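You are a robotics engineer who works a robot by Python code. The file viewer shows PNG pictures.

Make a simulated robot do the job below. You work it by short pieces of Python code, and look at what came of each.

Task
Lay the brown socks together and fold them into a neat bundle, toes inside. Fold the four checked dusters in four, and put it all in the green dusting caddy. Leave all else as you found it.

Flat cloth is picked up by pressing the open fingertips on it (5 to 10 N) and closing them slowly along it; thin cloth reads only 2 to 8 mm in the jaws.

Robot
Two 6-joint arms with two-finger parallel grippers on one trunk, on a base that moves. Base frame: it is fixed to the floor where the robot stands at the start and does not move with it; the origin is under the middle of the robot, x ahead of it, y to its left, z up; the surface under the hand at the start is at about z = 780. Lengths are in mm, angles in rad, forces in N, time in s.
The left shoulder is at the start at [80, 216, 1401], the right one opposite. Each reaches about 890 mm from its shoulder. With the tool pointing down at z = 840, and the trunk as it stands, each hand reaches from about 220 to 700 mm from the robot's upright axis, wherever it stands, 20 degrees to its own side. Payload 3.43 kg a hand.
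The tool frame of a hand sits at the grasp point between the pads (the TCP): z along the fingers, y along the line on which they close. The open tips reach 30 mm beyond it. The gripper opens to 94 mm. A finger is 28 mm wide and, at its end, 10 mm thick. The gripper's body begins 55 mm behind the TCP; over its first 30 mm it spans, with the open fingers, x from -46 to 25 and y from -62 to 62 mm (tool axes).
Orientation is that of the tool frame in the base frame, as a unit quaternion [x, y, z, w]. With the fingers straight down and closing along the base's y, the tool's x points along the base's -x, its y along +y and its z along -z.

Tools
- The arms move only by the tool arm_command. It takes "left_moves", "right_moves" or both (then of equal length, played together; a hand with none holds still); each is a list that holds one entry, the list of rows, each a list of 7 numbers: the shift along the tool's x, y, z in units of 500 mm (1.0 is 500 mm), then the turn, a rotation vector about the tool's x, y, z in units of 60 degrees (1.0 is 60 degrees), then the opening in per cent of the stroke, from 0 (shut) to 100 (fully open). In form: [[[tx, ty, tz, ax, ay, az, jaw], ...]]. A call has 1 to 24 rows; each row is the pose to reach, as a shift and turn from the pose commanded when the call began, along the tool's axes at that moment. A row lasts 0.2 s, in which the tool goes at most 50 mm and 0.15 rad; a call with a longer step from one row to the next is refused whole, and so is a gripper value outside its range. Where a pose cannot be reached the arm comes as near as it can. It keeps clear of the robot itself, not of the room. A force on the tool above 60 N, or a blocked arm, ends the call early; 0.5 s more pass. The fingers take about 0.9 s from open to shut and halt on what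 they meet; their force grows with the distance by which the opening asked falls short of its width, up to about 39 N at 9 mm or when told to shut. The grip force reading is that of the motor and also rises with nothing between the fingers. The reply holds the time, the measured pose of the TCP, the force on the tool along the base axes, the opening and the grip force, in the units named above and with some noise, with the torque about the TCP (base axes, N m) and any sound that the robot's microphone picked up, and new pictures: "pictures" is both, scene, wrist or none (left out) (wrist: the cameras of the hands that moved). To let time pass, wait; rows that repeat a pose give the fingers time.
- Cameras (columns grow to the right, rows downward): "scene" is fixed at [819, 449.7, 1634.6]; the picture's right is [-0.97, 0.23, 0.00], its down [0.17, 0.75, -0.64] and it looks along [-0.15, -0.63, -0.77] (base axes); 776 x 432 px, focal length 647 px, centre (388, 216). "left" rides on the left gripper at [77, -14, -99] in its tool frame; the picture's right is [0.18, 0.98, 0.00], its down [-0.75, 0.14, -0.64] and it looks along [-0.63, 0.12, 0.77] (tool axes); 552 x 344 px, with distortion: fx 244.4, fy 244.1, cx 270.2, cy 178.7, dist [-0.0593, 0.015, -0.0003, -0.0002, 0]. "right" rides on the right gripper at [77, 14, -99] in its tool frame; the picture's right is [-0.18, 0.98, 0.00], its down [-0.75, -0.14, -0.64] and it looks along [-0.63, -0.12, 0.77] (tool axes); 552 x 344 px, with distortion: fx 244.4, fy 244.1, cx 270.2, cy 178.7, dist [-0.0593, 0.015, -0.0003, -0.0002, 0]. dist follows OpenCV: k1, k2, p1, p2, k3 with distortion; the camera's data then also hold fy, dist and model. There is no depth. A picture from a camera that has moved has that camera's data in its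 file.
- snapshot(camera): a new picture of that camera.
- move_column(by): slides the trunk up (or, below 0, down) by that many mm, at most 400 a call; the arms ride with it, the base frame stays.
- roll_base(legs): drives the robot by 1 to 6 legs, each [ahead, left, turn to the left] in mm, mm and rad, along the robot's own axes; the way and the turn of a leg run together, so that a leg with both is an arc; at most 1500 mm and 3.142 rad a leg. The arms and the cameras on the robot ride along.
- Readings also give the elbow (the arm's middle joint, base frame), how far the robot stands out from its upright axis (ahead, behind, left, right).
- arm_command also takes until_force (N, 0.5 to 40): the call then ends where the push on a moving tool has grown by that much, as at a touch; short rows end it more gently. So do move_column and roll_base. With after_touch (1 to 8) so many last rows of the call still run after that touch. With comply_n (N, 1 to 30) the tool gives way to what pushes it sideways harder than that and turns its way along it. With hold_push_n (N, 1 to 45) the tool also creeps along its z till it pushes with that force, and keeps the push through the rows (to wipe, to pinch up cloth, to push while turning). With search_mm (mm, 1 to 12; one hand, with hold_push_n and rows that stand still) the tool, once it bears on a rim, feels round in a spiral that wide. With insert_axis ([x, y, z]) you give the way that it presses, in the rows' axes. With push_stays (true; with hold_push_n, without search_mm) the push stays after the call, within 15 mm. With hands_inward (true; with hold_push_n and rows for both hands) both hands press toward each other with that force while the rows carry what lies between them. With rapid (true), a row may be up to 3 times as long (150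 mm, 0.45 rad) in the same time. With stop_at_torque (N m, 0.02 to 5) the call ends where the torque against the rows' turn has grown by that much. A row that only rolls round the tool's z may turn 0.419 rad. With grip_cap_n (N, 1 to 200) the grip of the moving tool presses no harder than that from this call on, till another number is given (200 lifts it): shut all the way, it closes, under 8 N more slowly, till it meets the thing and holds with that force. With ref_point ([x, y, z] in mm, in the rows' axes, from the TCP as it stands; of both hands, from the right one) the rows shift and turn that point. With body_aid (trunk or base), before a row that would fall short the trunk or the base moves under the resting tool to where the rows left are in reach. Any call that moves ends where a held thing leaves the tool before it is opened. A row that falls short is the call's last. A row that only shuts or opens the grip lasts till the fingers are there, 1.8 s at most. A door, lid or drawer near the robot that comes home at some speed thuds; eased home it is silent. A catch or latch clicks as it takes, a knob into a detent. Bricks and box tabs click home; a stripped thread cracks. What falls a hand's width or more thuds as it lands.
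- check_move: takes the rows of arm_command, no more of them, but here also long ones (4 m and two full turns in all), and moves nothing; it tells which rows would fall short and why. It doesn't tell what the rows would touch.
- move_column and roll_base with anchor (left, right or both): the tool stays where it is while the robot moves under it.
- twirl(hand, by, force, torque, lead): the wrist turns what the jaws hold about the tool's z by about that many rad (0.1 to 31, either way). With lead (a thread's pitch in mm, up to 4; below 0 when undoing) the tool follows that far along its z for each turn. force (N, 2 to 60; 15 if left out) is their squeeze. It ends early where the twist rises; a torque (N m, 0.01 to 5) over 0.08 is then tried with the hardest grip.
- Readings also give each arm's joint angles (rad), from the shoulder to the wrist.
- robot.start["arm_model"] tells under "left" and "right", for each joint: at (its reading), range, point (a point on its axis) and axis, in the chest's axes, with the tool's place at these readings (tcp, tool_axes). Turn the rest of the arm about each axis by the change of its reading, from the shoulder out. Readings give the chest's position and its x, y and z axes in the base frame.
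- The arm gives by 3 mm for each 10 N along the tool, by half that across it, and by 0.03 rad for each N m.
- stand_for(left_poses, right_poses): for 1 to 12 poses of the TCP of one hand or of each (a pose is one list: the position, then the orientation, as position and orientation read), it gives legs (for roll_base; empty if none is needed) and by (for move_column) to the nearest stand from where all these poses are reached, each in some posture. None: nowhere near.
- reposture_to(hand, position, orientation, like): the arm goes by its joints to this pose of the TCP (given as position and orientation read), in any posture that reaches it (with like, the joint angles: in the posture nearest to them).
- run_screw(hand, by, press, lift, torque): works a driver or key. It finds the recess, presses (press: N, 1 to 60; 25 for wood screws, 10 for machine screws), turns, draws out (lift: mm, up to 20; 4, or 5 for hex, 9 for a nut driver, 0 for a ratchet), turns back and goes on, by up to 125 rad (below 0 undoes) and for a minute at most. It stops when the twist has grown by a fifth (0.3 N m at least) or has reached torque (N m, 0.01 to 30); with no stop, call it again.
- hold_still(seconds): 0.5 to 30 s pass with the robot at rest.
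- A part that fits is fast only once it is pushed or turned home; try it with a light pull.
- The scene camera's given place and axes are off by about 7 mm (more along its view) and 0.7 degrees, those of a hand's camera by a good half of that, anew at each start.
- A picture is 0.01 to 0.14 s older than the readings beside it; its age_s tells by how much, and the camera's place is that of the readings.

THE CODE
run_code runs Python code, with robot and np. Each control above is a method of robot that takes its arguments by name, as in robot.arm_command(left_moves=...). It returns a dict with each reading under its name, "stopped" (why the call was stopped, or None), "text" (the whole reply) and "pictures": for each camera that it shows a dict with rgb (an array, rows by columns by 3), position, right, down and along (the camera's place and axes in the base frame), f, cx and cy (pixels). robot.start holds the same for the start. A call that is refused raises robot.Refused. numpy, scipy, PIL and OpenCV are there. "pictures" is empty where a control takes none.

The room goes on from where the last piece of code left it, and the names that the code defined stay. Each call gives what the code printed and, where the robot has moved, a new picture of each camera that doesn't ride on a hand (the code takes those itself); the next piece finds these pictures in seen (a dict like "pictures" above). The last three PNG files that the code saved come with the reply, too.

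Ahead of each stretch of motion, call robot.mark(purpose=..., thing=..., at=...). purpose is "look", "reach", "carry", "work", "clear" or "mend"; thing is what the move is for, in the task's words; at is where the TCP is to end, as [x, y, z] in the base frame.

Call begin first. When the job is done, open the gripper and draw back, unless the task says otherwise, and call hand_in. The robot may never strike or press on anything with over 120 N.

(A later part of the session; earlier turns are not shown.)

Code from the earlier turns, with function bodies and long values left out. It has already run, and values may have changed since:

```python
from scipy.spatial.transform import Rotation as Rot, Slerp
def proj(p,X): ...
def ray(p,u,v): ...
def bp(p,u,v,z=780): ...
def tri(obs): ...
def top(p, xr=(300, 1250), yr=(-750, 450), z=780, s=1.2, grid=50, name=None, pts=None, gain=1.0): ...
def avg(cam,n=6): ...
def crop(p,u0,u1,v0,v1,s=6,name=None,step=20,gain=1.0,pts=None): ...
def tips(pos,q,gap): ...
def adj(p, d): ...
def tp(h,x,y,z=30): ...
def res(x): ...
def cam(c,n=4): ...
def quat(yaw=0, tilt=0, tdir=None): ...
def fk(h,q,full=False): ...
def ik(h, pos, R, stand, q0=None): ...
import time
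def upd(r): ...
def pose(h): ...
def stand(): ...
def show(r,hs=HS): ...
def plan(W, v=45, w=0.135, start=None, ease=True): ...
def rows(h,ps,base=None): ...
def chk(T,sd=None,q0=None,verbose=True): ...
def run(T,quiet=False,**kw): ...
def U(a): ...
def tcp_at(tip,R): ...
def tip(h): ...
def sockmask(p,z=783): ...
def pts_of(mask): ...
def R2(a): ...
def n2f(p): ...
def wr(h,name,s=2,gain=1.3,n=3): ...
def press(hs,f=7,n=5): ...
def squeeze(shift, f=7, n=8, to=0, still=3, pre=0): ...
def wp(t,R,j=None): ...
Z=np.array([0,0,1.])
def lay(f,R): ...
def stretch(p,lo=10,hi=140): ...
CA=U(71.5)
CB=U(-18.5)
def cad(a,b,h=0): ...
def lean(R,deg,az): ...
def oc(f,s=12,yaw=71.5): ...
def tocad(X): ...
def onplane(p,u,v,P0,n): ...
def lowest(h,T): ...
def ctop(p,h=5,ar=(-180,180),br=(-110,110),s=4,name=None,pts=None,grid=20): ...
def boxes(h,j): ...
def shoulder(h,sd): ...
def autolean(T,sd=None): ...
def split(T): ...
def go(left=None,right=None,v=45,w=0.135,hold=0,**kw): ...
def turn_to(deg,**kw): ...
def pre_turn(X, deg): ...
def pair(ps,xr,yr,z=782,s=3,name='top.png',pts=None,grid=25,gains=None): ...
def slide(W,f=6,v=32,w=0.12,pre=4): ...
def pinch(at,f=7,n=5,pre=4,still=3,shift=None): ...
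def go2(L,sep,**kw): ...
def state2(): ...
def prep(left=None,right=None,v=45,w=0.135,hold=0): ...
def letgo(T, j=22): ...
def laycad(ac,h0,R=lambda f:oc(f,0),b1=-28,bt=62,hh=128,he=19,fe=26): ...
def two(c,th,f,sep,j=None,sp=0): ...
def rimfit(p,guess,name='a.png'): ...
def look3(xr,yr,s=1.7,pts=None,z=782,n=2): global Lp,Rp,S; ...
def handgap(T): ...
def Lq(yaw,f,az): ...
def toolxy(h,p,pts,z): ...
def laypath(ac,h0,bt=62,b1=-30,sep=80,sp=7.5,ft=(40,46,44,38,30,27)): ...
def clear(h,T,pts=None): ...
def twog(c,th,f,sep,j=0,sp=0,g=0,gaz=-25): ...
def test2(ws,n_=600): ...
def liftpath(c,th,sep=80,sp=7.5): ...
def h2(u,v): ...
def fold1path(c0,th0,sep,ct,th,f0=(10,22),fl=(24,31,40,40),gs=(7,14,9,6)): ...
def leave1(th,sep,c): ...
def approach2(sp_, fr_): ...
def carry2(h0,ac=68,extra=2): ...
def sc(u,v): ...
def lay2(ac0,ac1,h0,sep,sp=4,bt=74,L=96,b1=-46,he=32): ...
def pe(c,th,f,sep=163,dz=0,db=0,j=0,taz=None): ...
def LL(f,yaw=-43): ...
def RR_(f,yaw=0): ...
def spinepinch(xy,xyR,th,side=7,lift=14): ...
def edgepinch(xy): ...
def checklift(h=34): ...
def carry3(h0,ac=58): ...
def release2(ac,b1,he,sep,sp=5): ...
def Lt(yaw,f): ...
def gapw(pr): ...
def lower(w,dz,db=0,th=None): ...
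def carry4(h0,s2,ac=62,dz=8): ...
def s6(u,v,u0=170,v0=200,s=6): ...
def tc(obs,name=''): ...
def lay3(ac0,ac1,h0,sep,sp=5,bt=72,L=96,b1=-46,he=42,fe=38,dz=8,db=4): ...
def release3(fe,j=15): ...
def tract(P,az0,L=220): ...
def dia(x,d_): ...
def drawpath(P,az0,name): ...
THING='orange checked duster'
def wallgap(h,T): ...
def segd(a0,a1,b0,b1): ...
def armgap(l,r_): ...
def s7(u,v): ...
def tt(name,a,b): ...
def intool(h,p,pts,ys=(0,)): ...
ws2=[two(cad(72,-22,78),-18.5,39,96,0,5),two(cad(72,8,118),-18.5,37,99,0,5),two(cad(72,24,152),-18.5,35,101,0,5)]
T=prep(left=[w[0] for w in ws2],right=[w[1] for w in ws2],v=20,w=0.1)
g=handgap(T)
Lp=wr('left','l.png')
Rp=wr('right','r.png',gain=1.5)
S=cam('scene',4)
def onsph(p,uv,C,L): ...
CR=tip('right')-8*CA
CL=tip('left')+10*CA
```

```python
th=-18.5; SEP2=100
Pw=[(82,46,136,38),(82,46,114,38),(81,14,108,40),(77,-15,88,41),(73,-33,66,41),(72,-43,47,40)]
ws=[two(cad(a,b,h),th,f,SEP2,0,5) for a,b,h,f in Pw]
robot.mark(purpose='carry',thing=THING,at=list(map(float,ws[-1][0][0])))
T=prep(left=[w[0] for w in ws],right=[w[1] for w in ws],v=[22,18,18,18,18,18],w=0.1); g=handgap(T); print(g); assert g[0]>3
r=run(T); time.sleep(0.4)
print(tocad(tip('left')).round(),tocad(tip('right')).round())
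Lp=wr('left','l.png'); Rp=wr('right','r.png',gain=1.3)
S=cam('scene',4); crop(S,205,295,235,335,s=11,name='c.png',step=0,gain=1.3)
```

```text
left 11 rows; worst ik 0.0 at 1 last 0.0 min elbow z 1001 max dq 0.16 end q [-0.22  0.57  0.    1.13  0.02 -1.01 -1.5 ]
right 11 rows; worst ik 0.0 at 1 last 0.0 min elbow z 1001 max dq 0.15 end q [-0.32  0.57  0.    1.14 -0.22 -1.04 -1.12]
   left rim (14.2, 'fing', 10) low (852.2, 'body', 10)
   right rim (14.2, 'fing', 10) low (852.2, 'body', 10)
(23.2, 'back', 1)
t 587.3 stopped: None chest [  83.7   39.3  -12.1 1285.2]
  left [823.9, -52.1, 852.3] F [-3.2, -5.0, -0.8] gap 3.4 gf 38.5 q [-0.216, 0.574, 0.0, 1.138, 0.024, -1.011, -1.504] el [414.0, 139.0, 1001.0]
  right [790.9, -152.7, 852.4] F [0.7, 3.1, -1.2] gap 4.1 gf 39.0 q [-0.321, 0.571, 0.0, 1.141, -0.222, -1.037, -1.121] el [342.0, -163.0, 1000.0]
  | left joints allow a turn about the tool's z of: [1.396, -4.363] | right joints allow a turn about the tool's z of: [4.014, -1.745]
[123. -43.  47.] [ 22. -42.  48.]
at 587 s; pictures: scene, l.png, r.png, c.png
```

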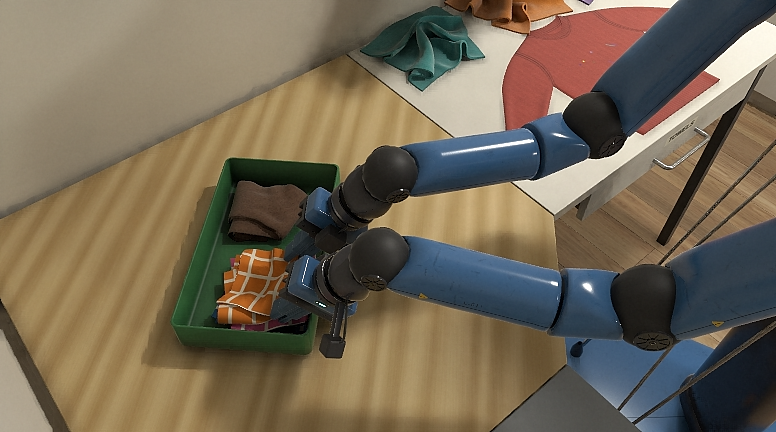

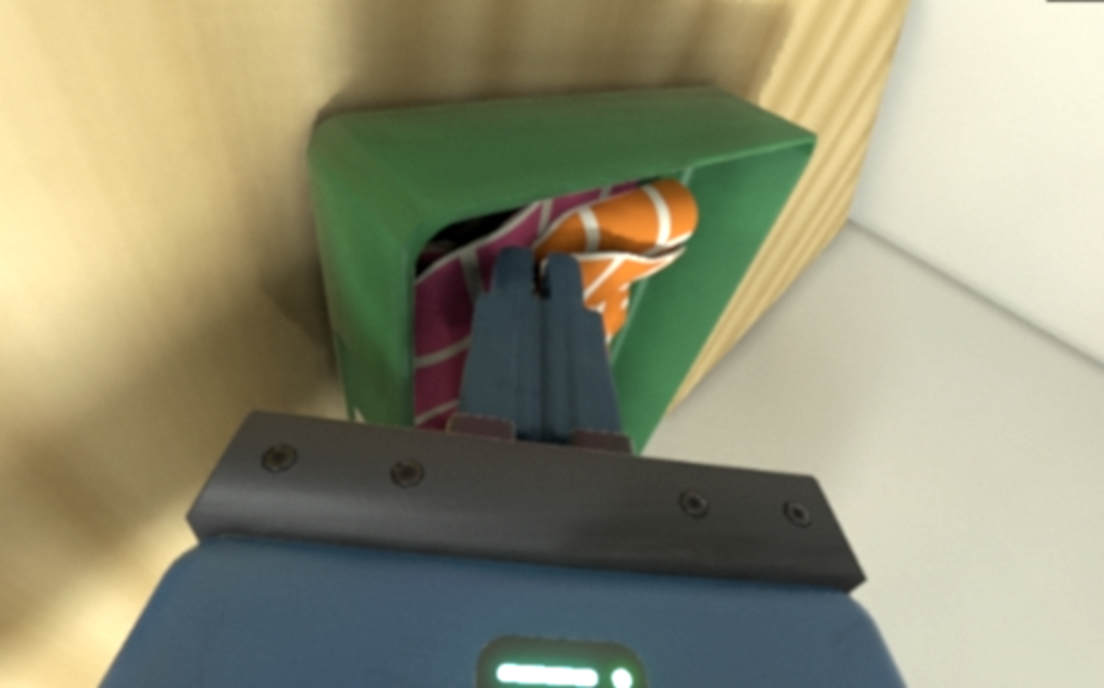

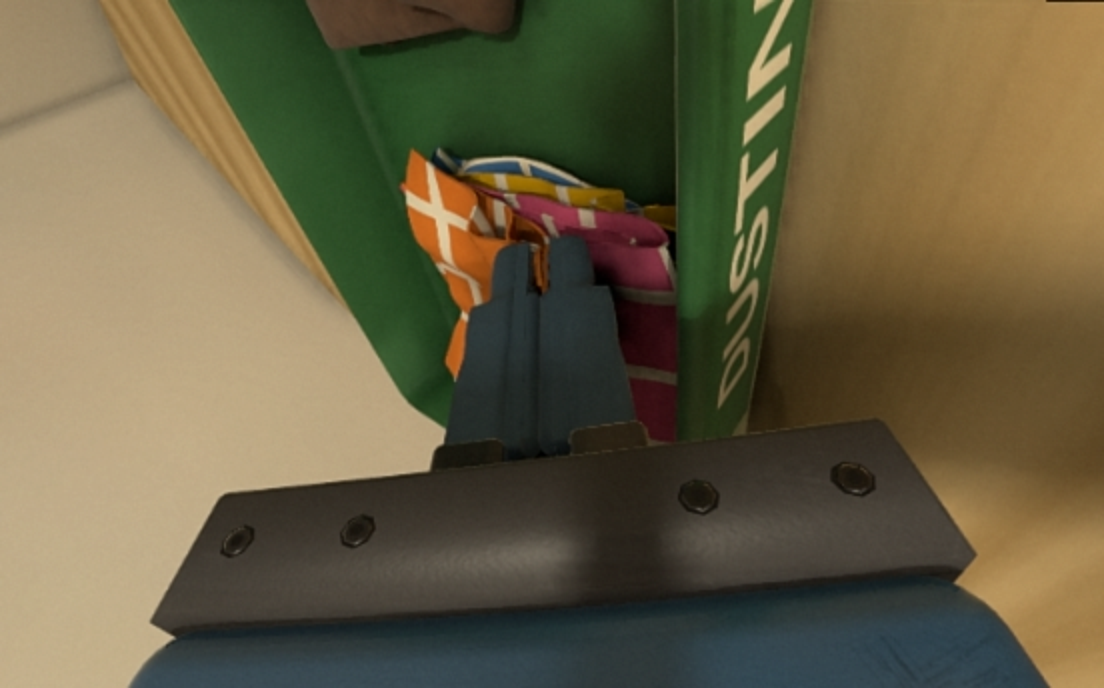

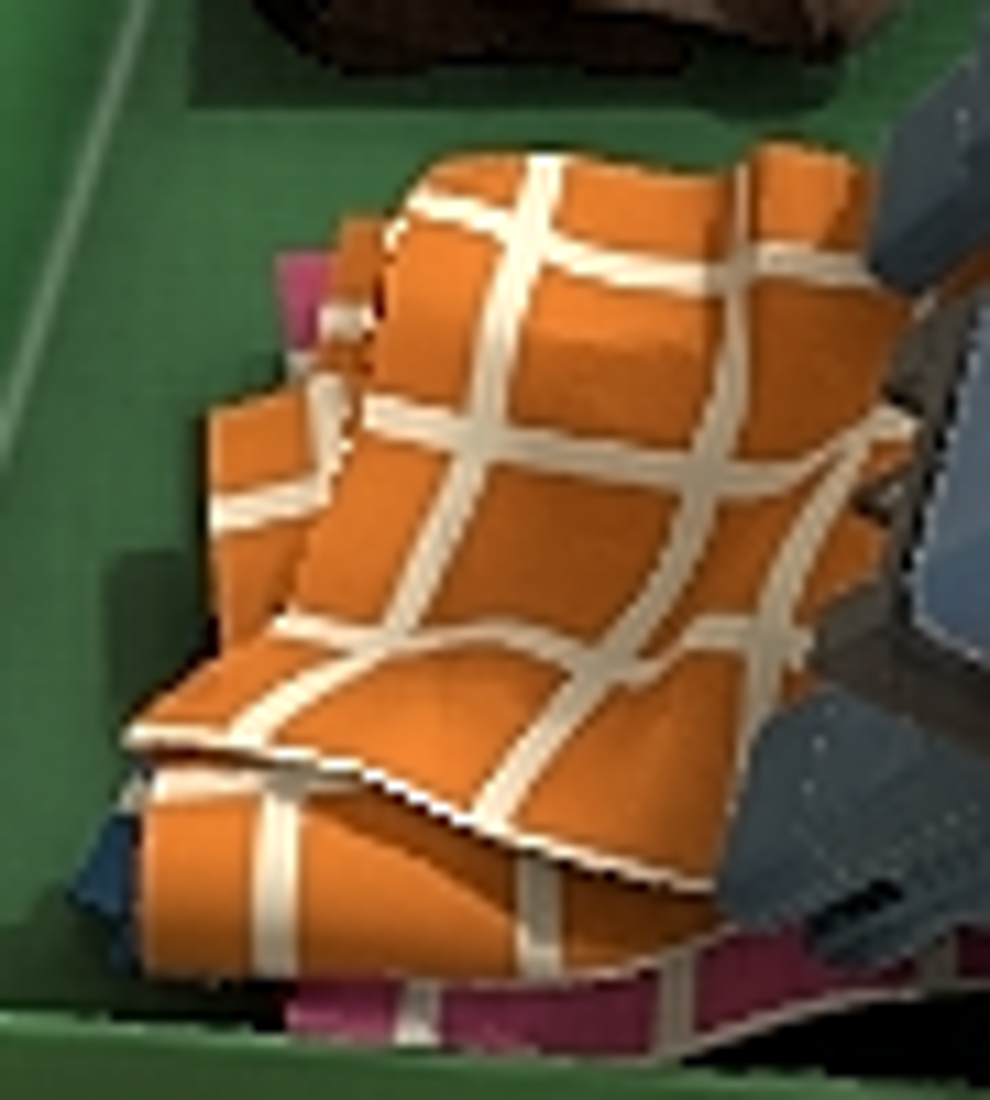

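```python
def two2(a,b,h,f,phi,sep,gam,dl,sp=5,spr=7,j=0):
    th=-18.5; c=cad(a,b,h); ph=np.radians(phi); dn=np.sin(ph)*CB-np.cos(ph)*Z; n=np.cross(dn,CA)
    RL=Rot.from_rotvec(n*np.radians(gam))*lean(lean(quat(th-90),sp,th-90),f,th)
    RR=lean(lean(quat(th+90),spr,th+90),f,th)
    s2=np.sqrt(sep**2-dl**2)/2
    return wp(c+s2*CA+dl/2*dn,RL,j),wp(c-s2*CA-dl/2*dn,RR,j)
w_=two2(72,20,152,35,0,100,7,11); print(w_[0][1].apply([0,0,1])@CA, tocad(w_[0][0]),tocad(w_[1][0]))
ws2=[two2(72,-22,78,39,55,100,3,4),two2(73,8,118,37,20,100,6,9),two2(74,24,152,35,0,100,8,12,spr=8)]
T=prep(left=[w[0] for w in ws2],right=[w[1] for w in ws2],v=20,w=0.1); g=handgap(T); print(g); assert g[0]>3
robot.mark(purpose='mend',thing=THING,at=list(map(float,ws2[-1][0][0])))
r=run(T); time.sleep(0.9)
print(tocad(tip('left')).round(),tocad(tip('right')).round())
Lp=wr('left','l.png'); Rp=wr('right','r.png',gain=1.5)
S=cam('scene',4); crop(S,170,350,200,360,s=6,name='c.png',step=0,gain=1.4)
```

```text
0.012943543259100302 [121.31   2.86 171.12] [ 18.65   2.92 181.89]
left 8 rows; worst ik 0.0 at 7 last 0.0 min elbow z 1008 max dq 0.06 end q [-0.24  0.94  0.    0.81 -0.11 -1.15 -1.5 ]
right 8 rows; worst ik 0.0 at 7 last 0.0 min elbow z 1005 max dq 0.05 end q [-0.25  0.89  0.    0.94 -0.08 -1.21 -1.25]
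   left rim (25.1, 'fing', 0) low (862.3, 'body', 0)
   right rim (25.1, 'fing', 0) low (862.0, 'body', 0)
(13.9, 'wrist', 7)
t 589.4 stopped: None chest [  83.8   39.3  -12.1 1285.2]
  left [889.1, -77.4, 954.3] F [-1.5, -3.7, 0.0] gap 3.4 gf 39.1 q [-0.246, 0.944, 0.0, 0.808, -0.113, -1.154, -1.496] el [490.0, 95.0, 1103.0]
  right [856.9, -173.6, 963.3] F [0.9, 3.2, -1.9] gap 4.1 gf 39.2 q [-0.25, 0.89, 0.0, 0.937, -0.079, -1.21, -1.244] el [421.0, -176.0, 1086.0]
  | left joints allow a turn about the tool's z of: [1.396, -4.363] | right joints allow a turn about the tool's z of: [2.443, -1.745]
[123.  25. 148.] [ 25.  24. 157.]
at 590 s; pictures: scene, l.png, r.png, c.png
```

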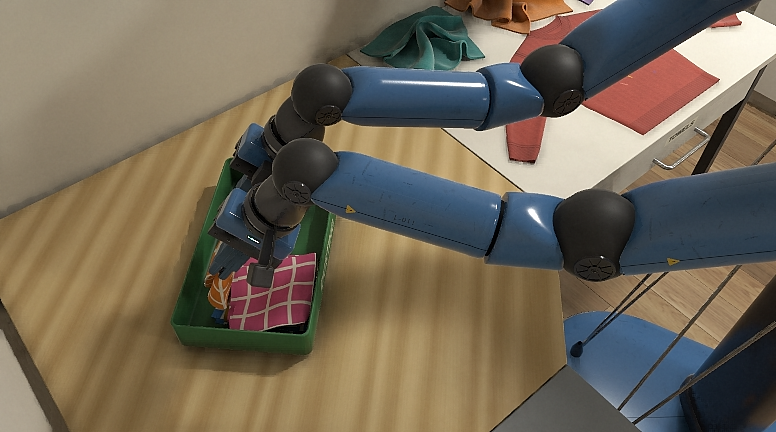

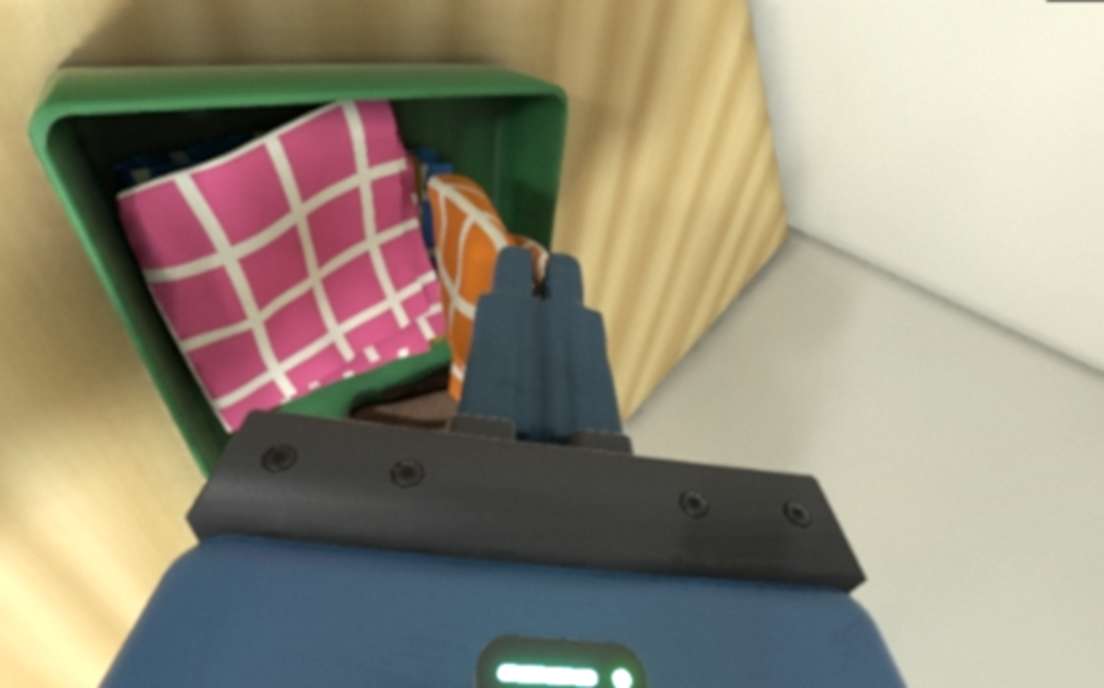

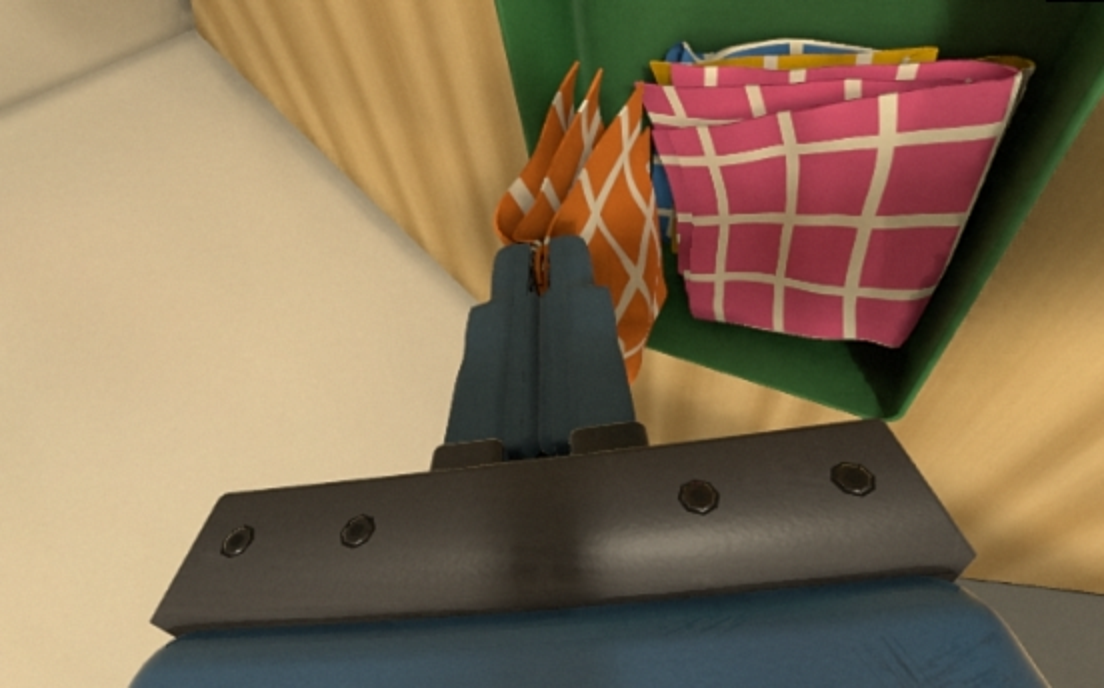

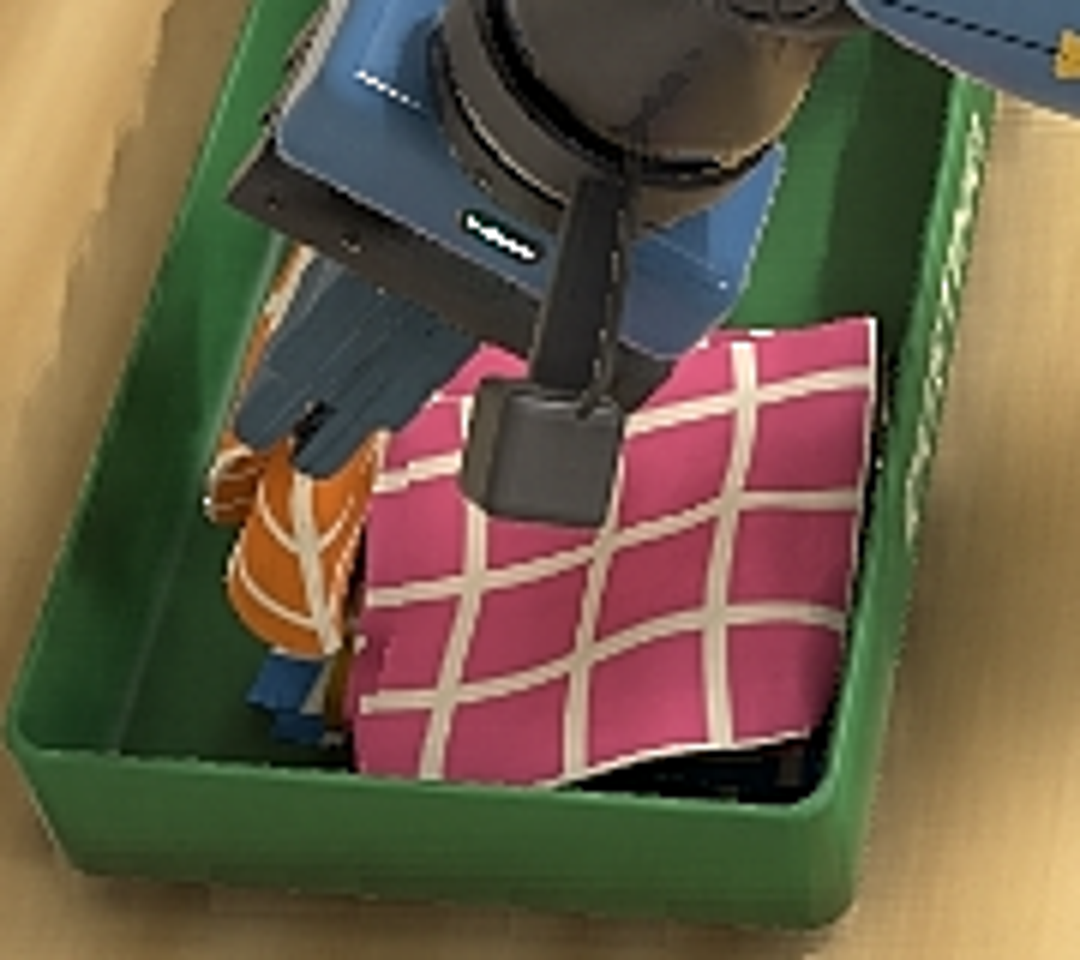

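```python
def hand2(a,b,h,f,sep=97,dl=6,sp=6):
    return two2(a,b,h,f,0,sep,0,dl,sp=sp,spr=sp)
A0=16; BC=-245
print(cad(A0,BC,0))
for f in (55,62,70):
    ws2=[hand2(65,-40,182,40,sep=99,dl=9),hand2(35,-170,178,f*.85),hand2(A0,BC-25,128,f)]
    try: print(f,test2(ws2+[hand2(A0,BC+25,74,f)],200),armgap(*hand2(A0,BC-25,128,f)),armgap(*hand2(A0,BC+25,74,f)))
    except Exception as e: print(f,e)
print(armgap((*pose('left'),0),(*pose('right'),0)))
```

```text
[616.03 -97.75 782.  ]
55 ((18.2, 'back', 0), (93.4, 'fing', 0), (113.5, 'fing', 2), 'every row is in reach') (103, np.float64(0.0), np.float64(0.0)) (103, np.float64(0.0), np.float64(0.0))
62 ((18.2, 'back', 0), (93.5, 'fing', 0), (113.6, 'fing', 2), 'every row is in reach') (103, np.float64(0.0), np.float64(0.0)) (103, np.float64(0.0), np.float64(0.0))
70 ((18.3, 'back', 0), (93.6, 'fing', 0), (113.2, 'fing', 3), 'every row is in reach') (103, np.float64(0.0), np.float64(0.0)) (103, np.float64(0.0), np.float64(0.0))
(101, np.float64(0.0), np.float64(0.0))
at 590 s; pictures: scene
```

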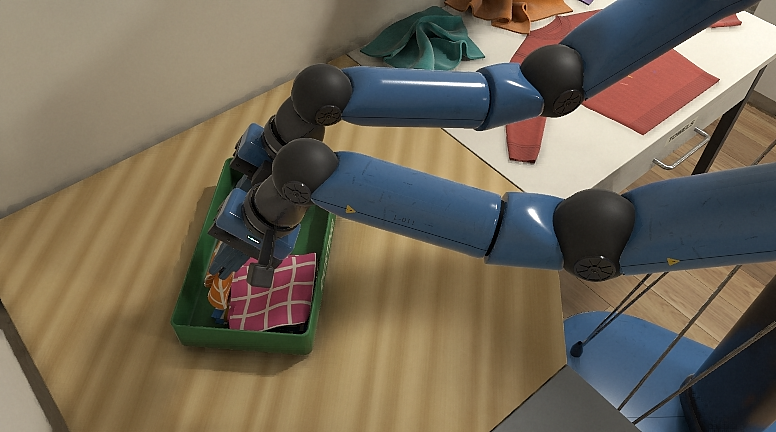

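```python
f=68
ws2=[hand2(65,-40,182,42,sep=99,dl=9),hand2(35,-170,178,58),hand2(A0,BC-25,128,f)]
T=prep(left=[w[0] for w in ws2],right=[w[1] for w in ws2],v=[28,36,26],w=0.1); g=handgap(T); print(g); assert g[0]>3
robot.mark(purpose='mend',thing=THING,at=list(map(float,ws2[-1][0][0])))
r=run(T); time.sleep(1.0)
print(tocad(tip('left')).round(),tocad(tip('right')).round())
Lp=wr('left','l.png'); Rp=wr('right','r.png',gain=1.5)
S=cam('scene',4); crop(S,370,520,190,340,s=6,name='c.png',step=0,gain=1.4)
```

```text
left 13 rows; worst ik 0.0 at 11 last 0.0 min elbow z 921 max dq 0.22 end q [-0.53 -0.2   0.    2.11 -0.4  -0.78 -1.12]
right 13 rows; worst ik 0.0 at 11 last 0.0 min elbow z 921 max dq 0.19 end q [-0.59 -0.23  0.    2.15 -0.69 -0.94 -0.83]
   left rim (89.7, 'fing', 0) low (880.1, 'body', 12)
   right rim (111.7, 'fing', 4) low (886.1, 'body', 12)
(16.9, 'back', 0)
t 593.5 stopped: None chest [  83.8   39.2  -12.1 1285.2]
  left [581.8, -32.7, 917.1] F [-1.4, -3.7, -2.2] gap 3.4 gf 38.9 q [-0.534, -0.201, 0.0, 2.115, -0.412, -0.791, -1.112] el [180.0, 258.0, 923.0]
  right [548.8, -129.9, 925.3] F [0.4, 1.0, -2.2] gap 3.7 gf 38.7 q [-0.588, -0.225, 0.0, 2.162, -0.688, -0.946, -0.838] el [75.0, -205.0, 924.0]
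  | left joints allow a turn about the tool's z of: [1.92, -4.014] | right joints allow a turn about the tool's z of: [3.84, -2.094]
[  64. -270.  124.] [ -33. -271.  132.]
at 594 s; pictures: scene, l.png, r.png, c.png
```

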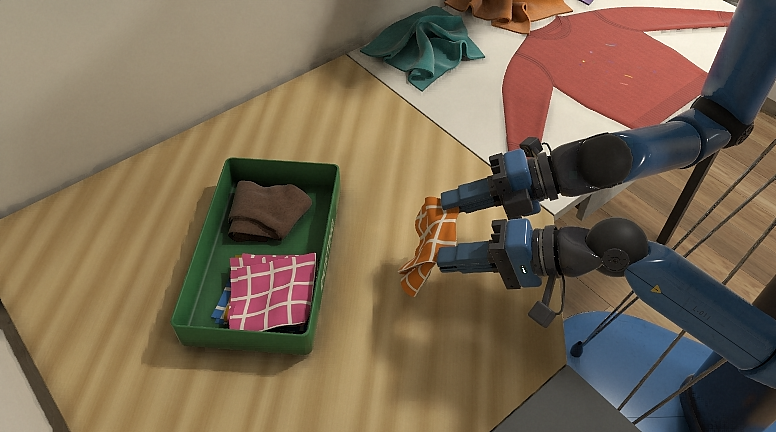

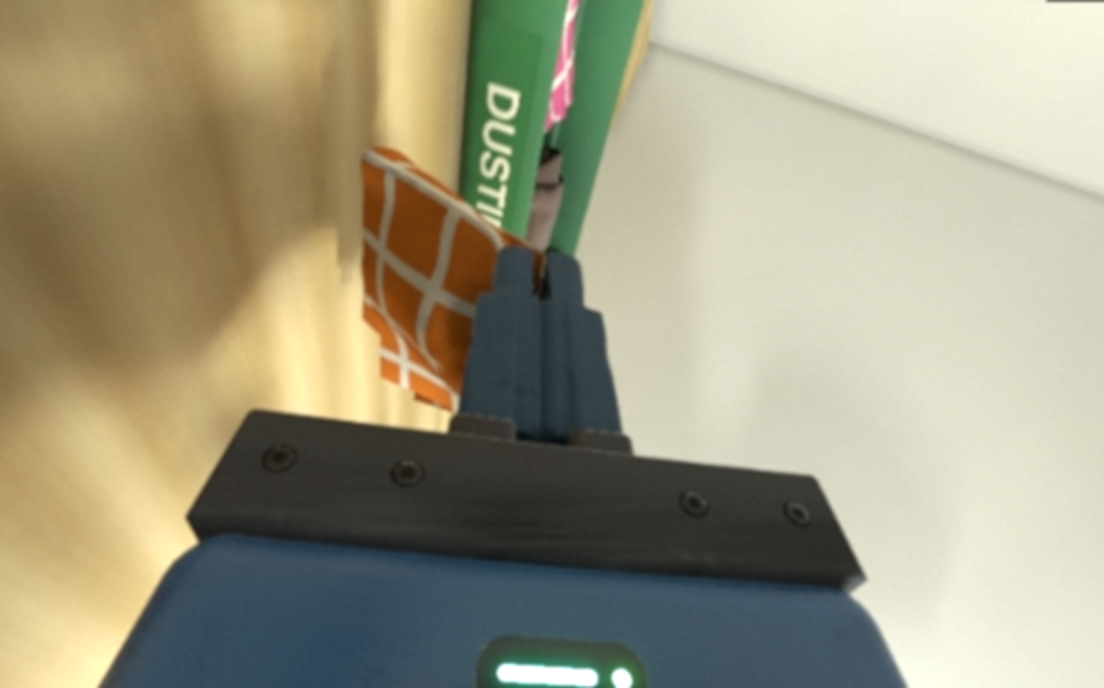

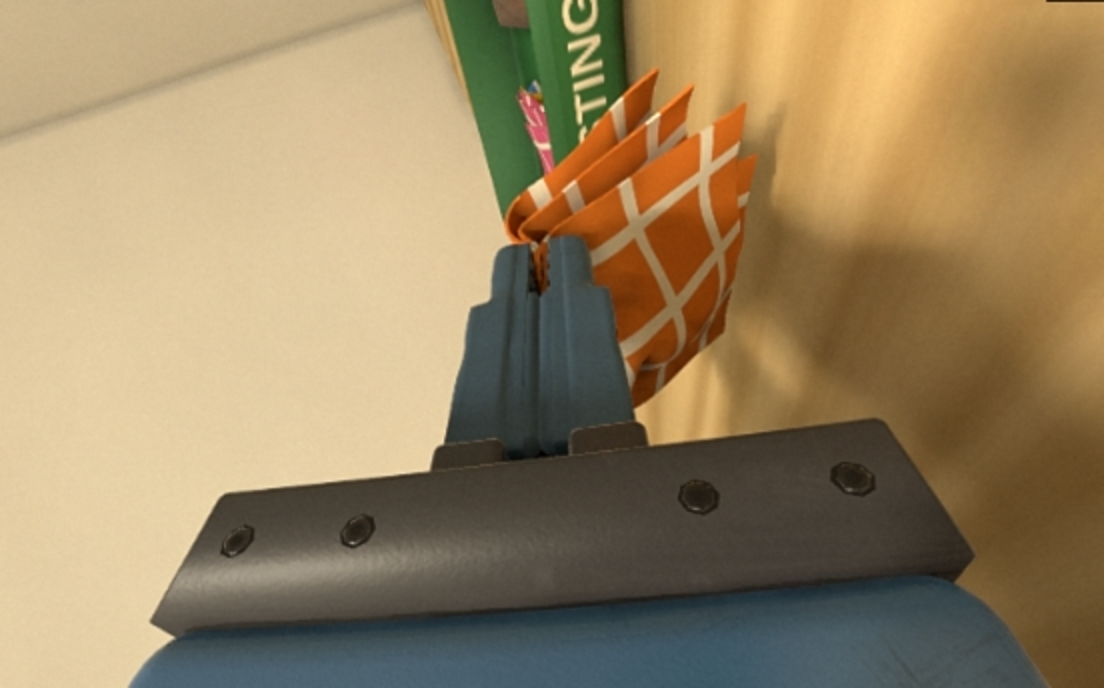

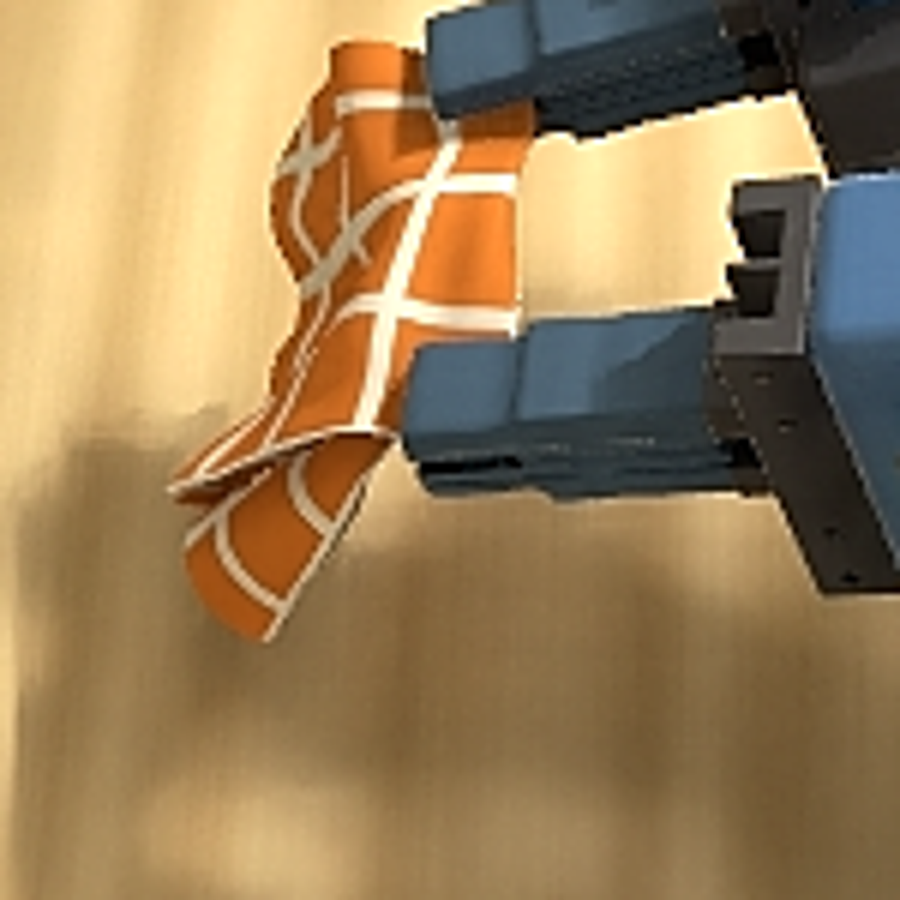

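```python
def s6b(u,v): return (370+u/6-.5,190+v/6-.5)
tc([(Lp,*h2(364,150)),(S,*s6b(268,642))],'near spine corner')
for a_ in [(381,378),(413,398),(365,320)]:
    for b_ in [(757,155),(746,102),(693,85),(657,68)]:
        tc([(Lp,*h2(*a_)),(Rp,*h2(*b_))],str((a_,b_)))
CR=tip('right')-8*CA; CL=tip('left')+10*CA
for uv in [(657,68),(693,85),(746,102),(757,155)]: print('free',uv,[onsph(Rp,h2(*uv),CR,L) for L in (80,88,96,104)])
for uv in [(168,490),(268,642),(185,548)]: print('spine',[onsph(S,s6b(*uv),CL,L) for L in (80,88)])
```

```text
near spine corner [  71. -239.   37.] [0.1 0.1]
((381, 378), (757, 155)) [ -39. -257.   50.] [1.7 1.7]
((381, 378), (746, 102)) [ -53. -246.   44.] [0.6 0.6]
((381, 378), (693, 85)) [ -58. -238.   48.] [9.5 9.5]
((381, 378), (657, 68)) [ -63. -232.   51.] [15.7 15.7]
((413, 398), (757, 155)) [ -44. -261.   63.] [8.8 8.8]
((413, 398), (746, 102)) [ -57. -251.   59.] [7.1 7.1]
((413, 398), (693, 85)) [ -62. -242.   62.] [1. 1.]
((413, 398), (657, 68)) [ -67. -236.   65.] [6.6 6.6]
((365, 320), (757, 155)) [ -25. -237.   28.] [0. 0.]
((365, 320), (746, 102)) [ -40. -222.   19.] [2.9 2.9]
((365, 320), (693, 85)) [ -46. -212.   24.] [13.5 13.5]
((365, 320), (657, 68)) [ -51. -205.   28.] [21.1 21.1]
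free (657, 68) [array([ -67., -230.,   69.]), array([ -64., -221.,   63.]), array([ -61., -213.,   58.]), array([ -58., -206.,   53.])]
free (693, 85) [array([ -61., -240.,   61.]), array([ -58., -231.,   55.]), array([ -55., -224.,   50.]), array([ -52., -216.,   44.])]
free (746, 102) [array([ -59., -258.,   55.]), array([ -54., -250.,   48.]), array([ -51., -242.,   41.]), array([ -47., -235.,   35.])]
free (757, 155) [array([ -42., -262.,   52.]), array([ -37., -255.,   46.]), array([ -33., -248.,   39.]), array([ -29., -242.,   33.])]
spine [array([  53., -212.,   73.]), array([  47., -212.,   64.])]
spine [array([  80., -239.,   50.]), array([  74., -239.,   42.])]
spine [array([  64., -217.,   65.]), array([  58., -217.,   56.])]
at 594 s; pictures: none, as the robot has not moved
```

```python
bs=-272
ws2=[hand2(A0,bs+b,h,68,dl=4) for b,h in ((2,97),(22,90),(52,86),(80,76))]
T=prep(left=[w[0] for w in ws2],right=[w[1] for w in ws2],v=18,w=0.1); g=handgap(T); print(g); assert g[0]>3
robot.mark(purpose='mend',thing=THING,at=list(map(float,ws2[-1][0][0])))
r=run(T); time.sleep(0.6)
print(tocad(tip('left')).round(),tocad(tip('right')).round())
Lp=wr('left','l.png'); Rp=wr('right','r.png',gain=1.5)
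S=cam('scene',4); crop(S,330,480,190,340,s=6,name='c.png',step=0,gain=1.4)
```

```text
left 8 rows; worst ik 0.0 at 3 last 0.0 min elbow z 921 max dq 0.06 end q [-0.44 -0.02  0.    1.78 -0.35 -0.6  -1.15]
right 8 rows; worst ik 0.0 at 6 last 0.0 min elbow z 921 max dq 0.05 end q [-0.43 -0.07  0.    1.84 -0.63 -0.72 -0.85]
   left rim (93.4, 'fing', 7) low (829.1, 'body', 7)
   right rim (94.6, 'fing', 7) low (833.1, 'body', 7)
(23.0, 'back', 0)
t 596.2 stopped: None chest [  83.3   39.4  -12.1 1285.2]
  left [656.6, -56.2, 868.0] F [-2.8, -2.6, -1.8] gap 3.4 gf 38.4 q [-0.438, -0.023, 0.0, 1.778, -0.36, -0.604, -1.15] el [230.0, 216.0, 922.0]
  right [623.7, -154.9, 871.7] F [-0.4, 1.4, -1.7] gap 3.7 gf 38.5 q [-0.435, -0.073, 0.0, 1.843, -0.634, -0.717, -0.855] el [127.0, -186.0, 921.0]
  | left joints allow a turn about the tool's z of: [1.745, -4.189] | right joints allow a turn about the tool's z of: [3.84, -2.094]
[  65. -192.   75.] [ -33. -192.   79.]
at 597 s; pictures: scene, l.png, r.png, c.png
```

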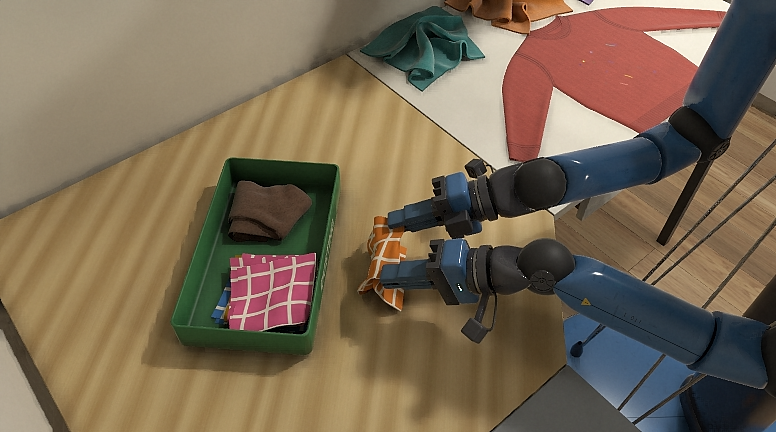

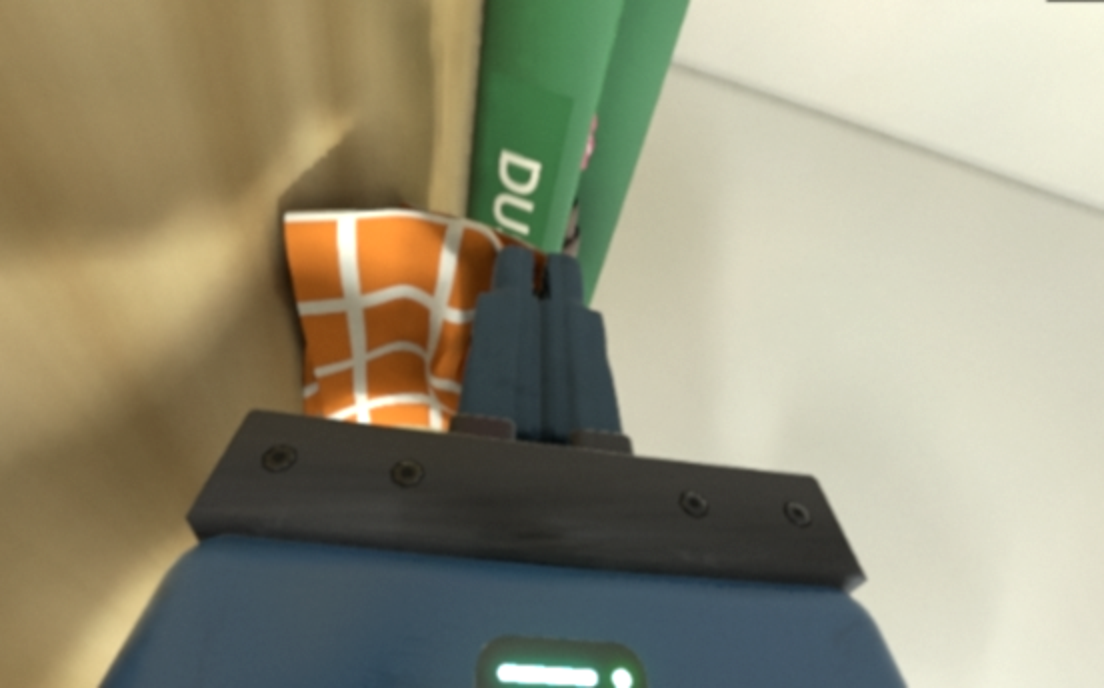

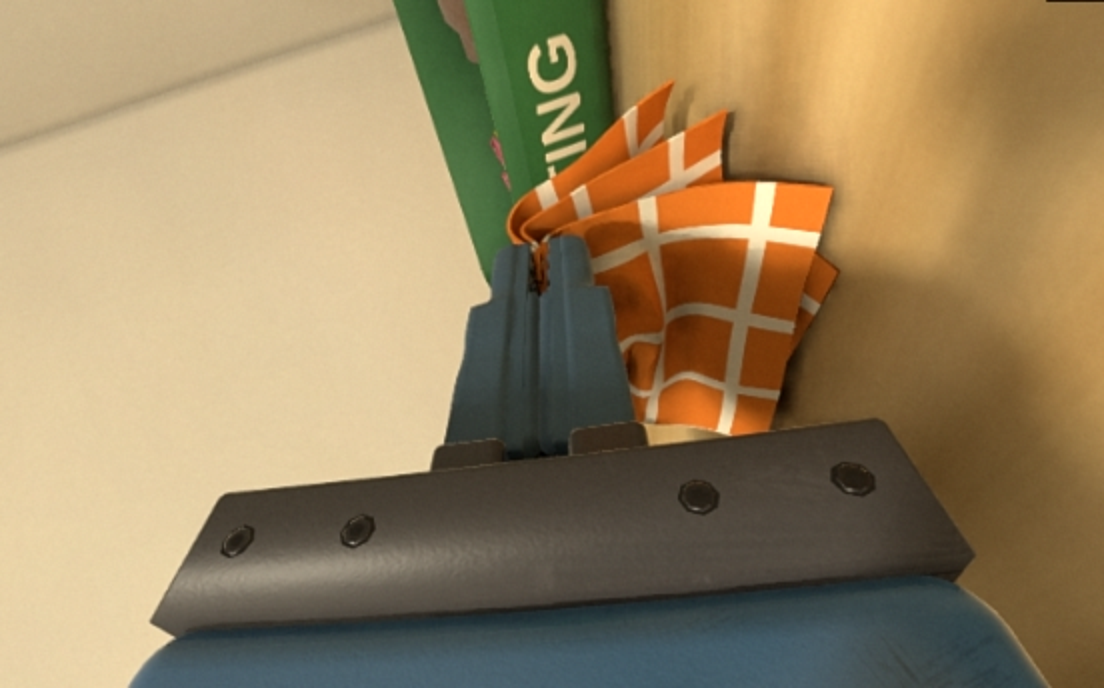

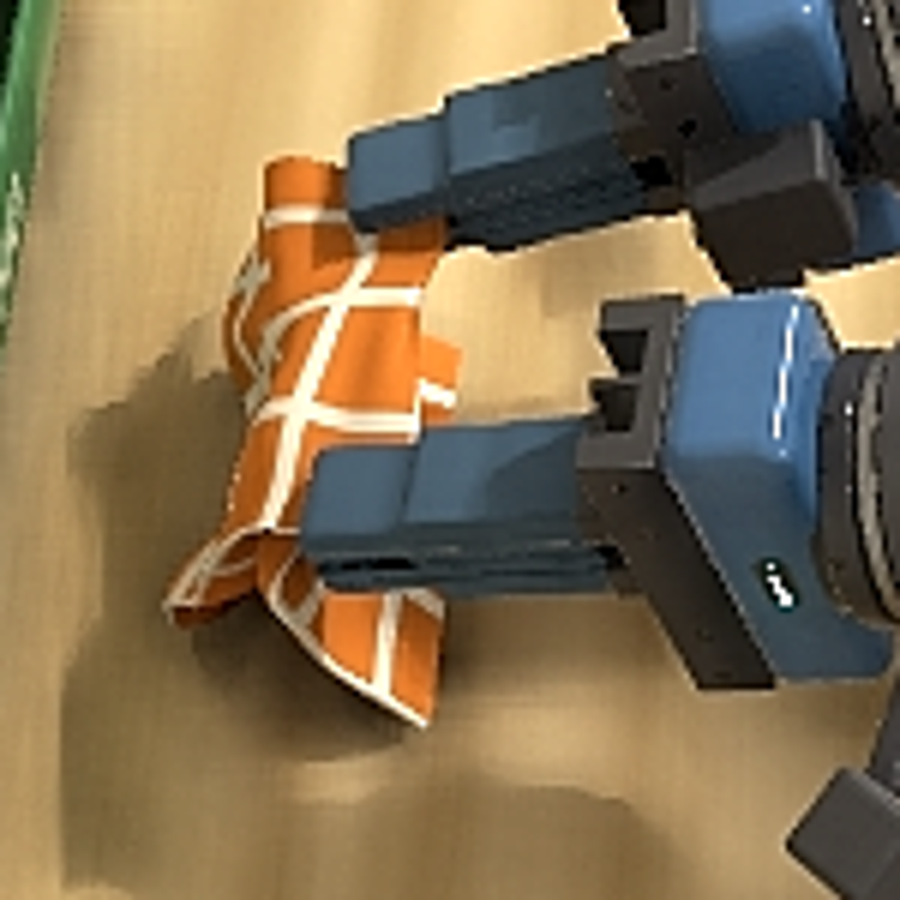

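```python
ws2=[hand2(A0,b,h,f,dl=2) for b,h,f in ((-198,67,65),(-208,55,58))]
T=prep(left=[w[0] for w in ws2],right=[w[1] for w in ws2],v=12,w=0.07); g=handgap(T); print(g); assert g[0]>3
r=run(T); time.sleep(0.4)
print(tocad(tip('left')).round(),tocad(tip('right')).round())
Lp=wr('left','l.png'); Rp=wr('right','r.png',gain=1.5)
S=cam('scene',4); crop(S,330,480,190,340,s=6,name='c.png',step=0,gain=1.4)
```

```text
left 4 rows; worst ik 0.0 at 0 last 0.0 min elbow z 922 max dq 0.08 end q [-0.44 -0.01  0.    1.81 -0.23 -0.81 -1.24]
right 4 rows; worst ik 0.0 at 1 last 0.0 min elbow z 921 max dq 0.07 end q [-0.43 -0.06  0.    1.88 -0.46 -0.89 -0.97]
   left rim (95.2, 'fing', 0) low (825.8, 'body', 1)
   right rim (95.8, 'fing', 0) low (827.5, 'body', 1)
(23.1, 'back', 1)
t 598.0 stopped: None chest [  83.5   39.4  -12.1 1285.2]
  left [643.5, -53.2, 851.9] F [-2.0, -2.6, -2.1] gap 3.4 gf 38.8 q [-0.433, -0.012, 0.0, 1.817, -0.222, -0.808, -1.243] el [233.0, 214.0, 923.0]
  right [610.8, -150.7, 853.8] F [-0.5, -1.4, 1.5] gap 3.7 gf 39.5 q [-0.429, -0.065, 0.0, 1.876, -0.461, -0.887, -0.97] el [130.0, -185.0, 921.0]
  | left joints allow a turn about the tool's z of: [1.745, -4.189] | right joints allow a turn about the tool's z of: [3.84, -1.92]
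[  64. -208.   54.] [ -33. -208.   56.]
at 598 s; pictures: scene, l.png, r.png, c.png
```

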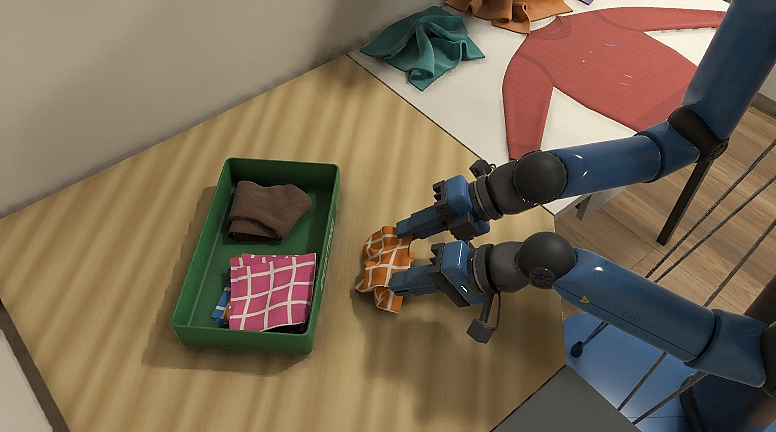

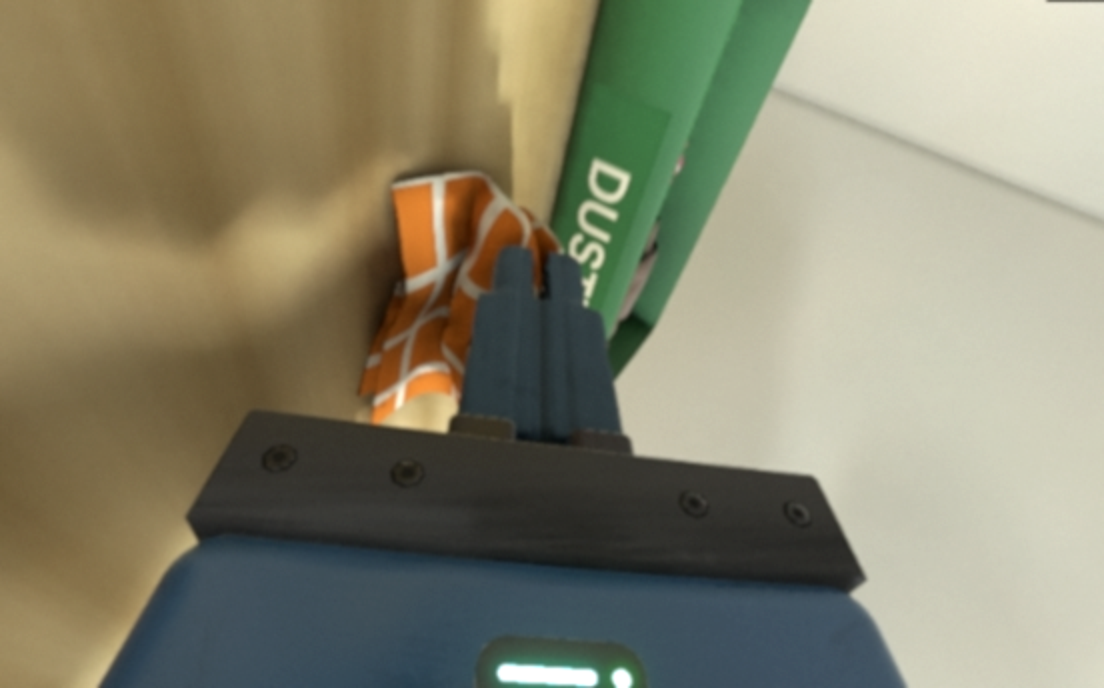

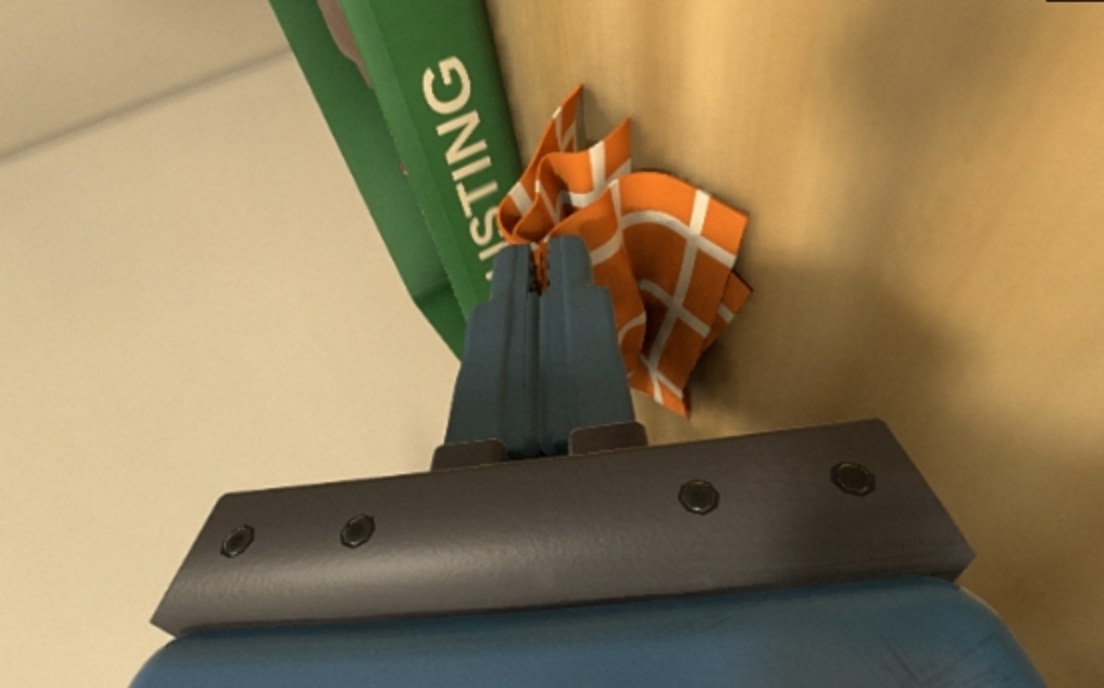

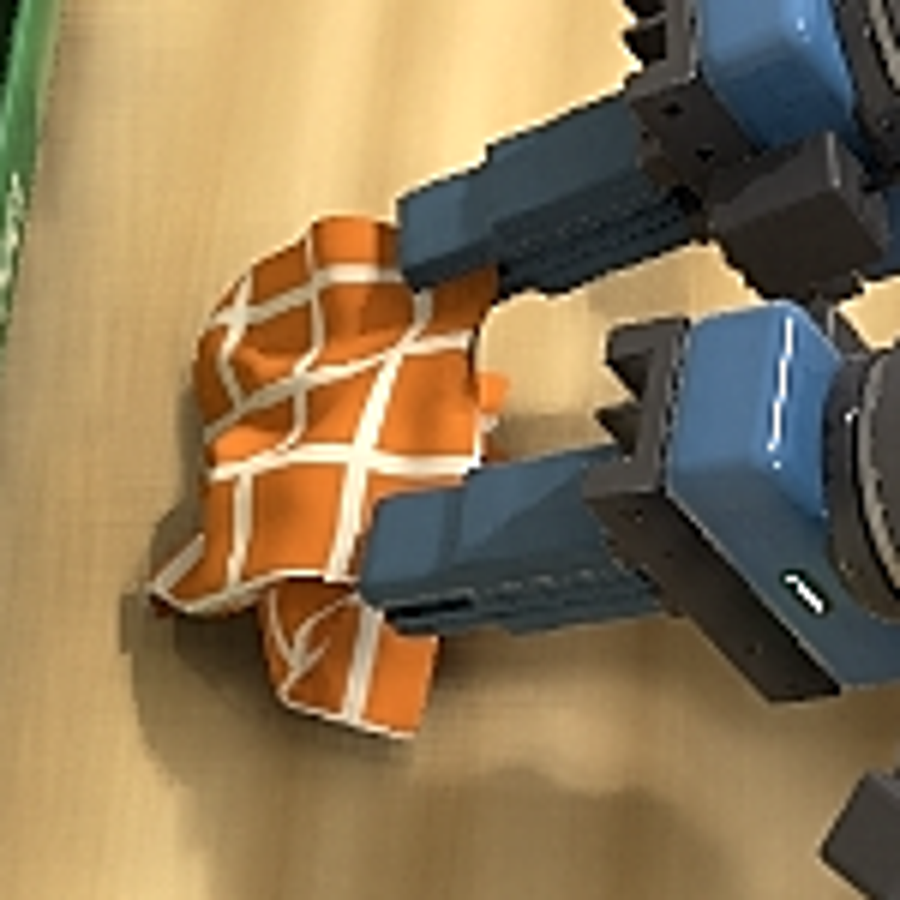

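```python
def s6c(u,v): return (330+u/6-.5,190+v/6-.5)
for n,uv in (('near spine',(415,738)),('far spine',(152,592))): print(n,tocad(bp(S,*s6c(*uv),784)).round())
print('near spine L',tocad(bp(Lp,*h2(391,184),784)).round())
for n,uv in (('near outer',(750,215)),('near inner',(752,290)),('far outer',(582,85)),('far inner',(629,118))): print(n,tocad(bp(Rp,*h2(*uv),783)).round())
```

```text
near spine [  79. -218.    2.]
far spine [  42. -146.    2.]
near spine L [  80. -216.    2.]
near outer [ -39. -232.    1.]
near inner [ -13. -236.    1.]
far outer [ -62. -155.    1.]
far inner [ -55. -180.    1.]
at 598 s; pictures: none, as the robot has not moved
```

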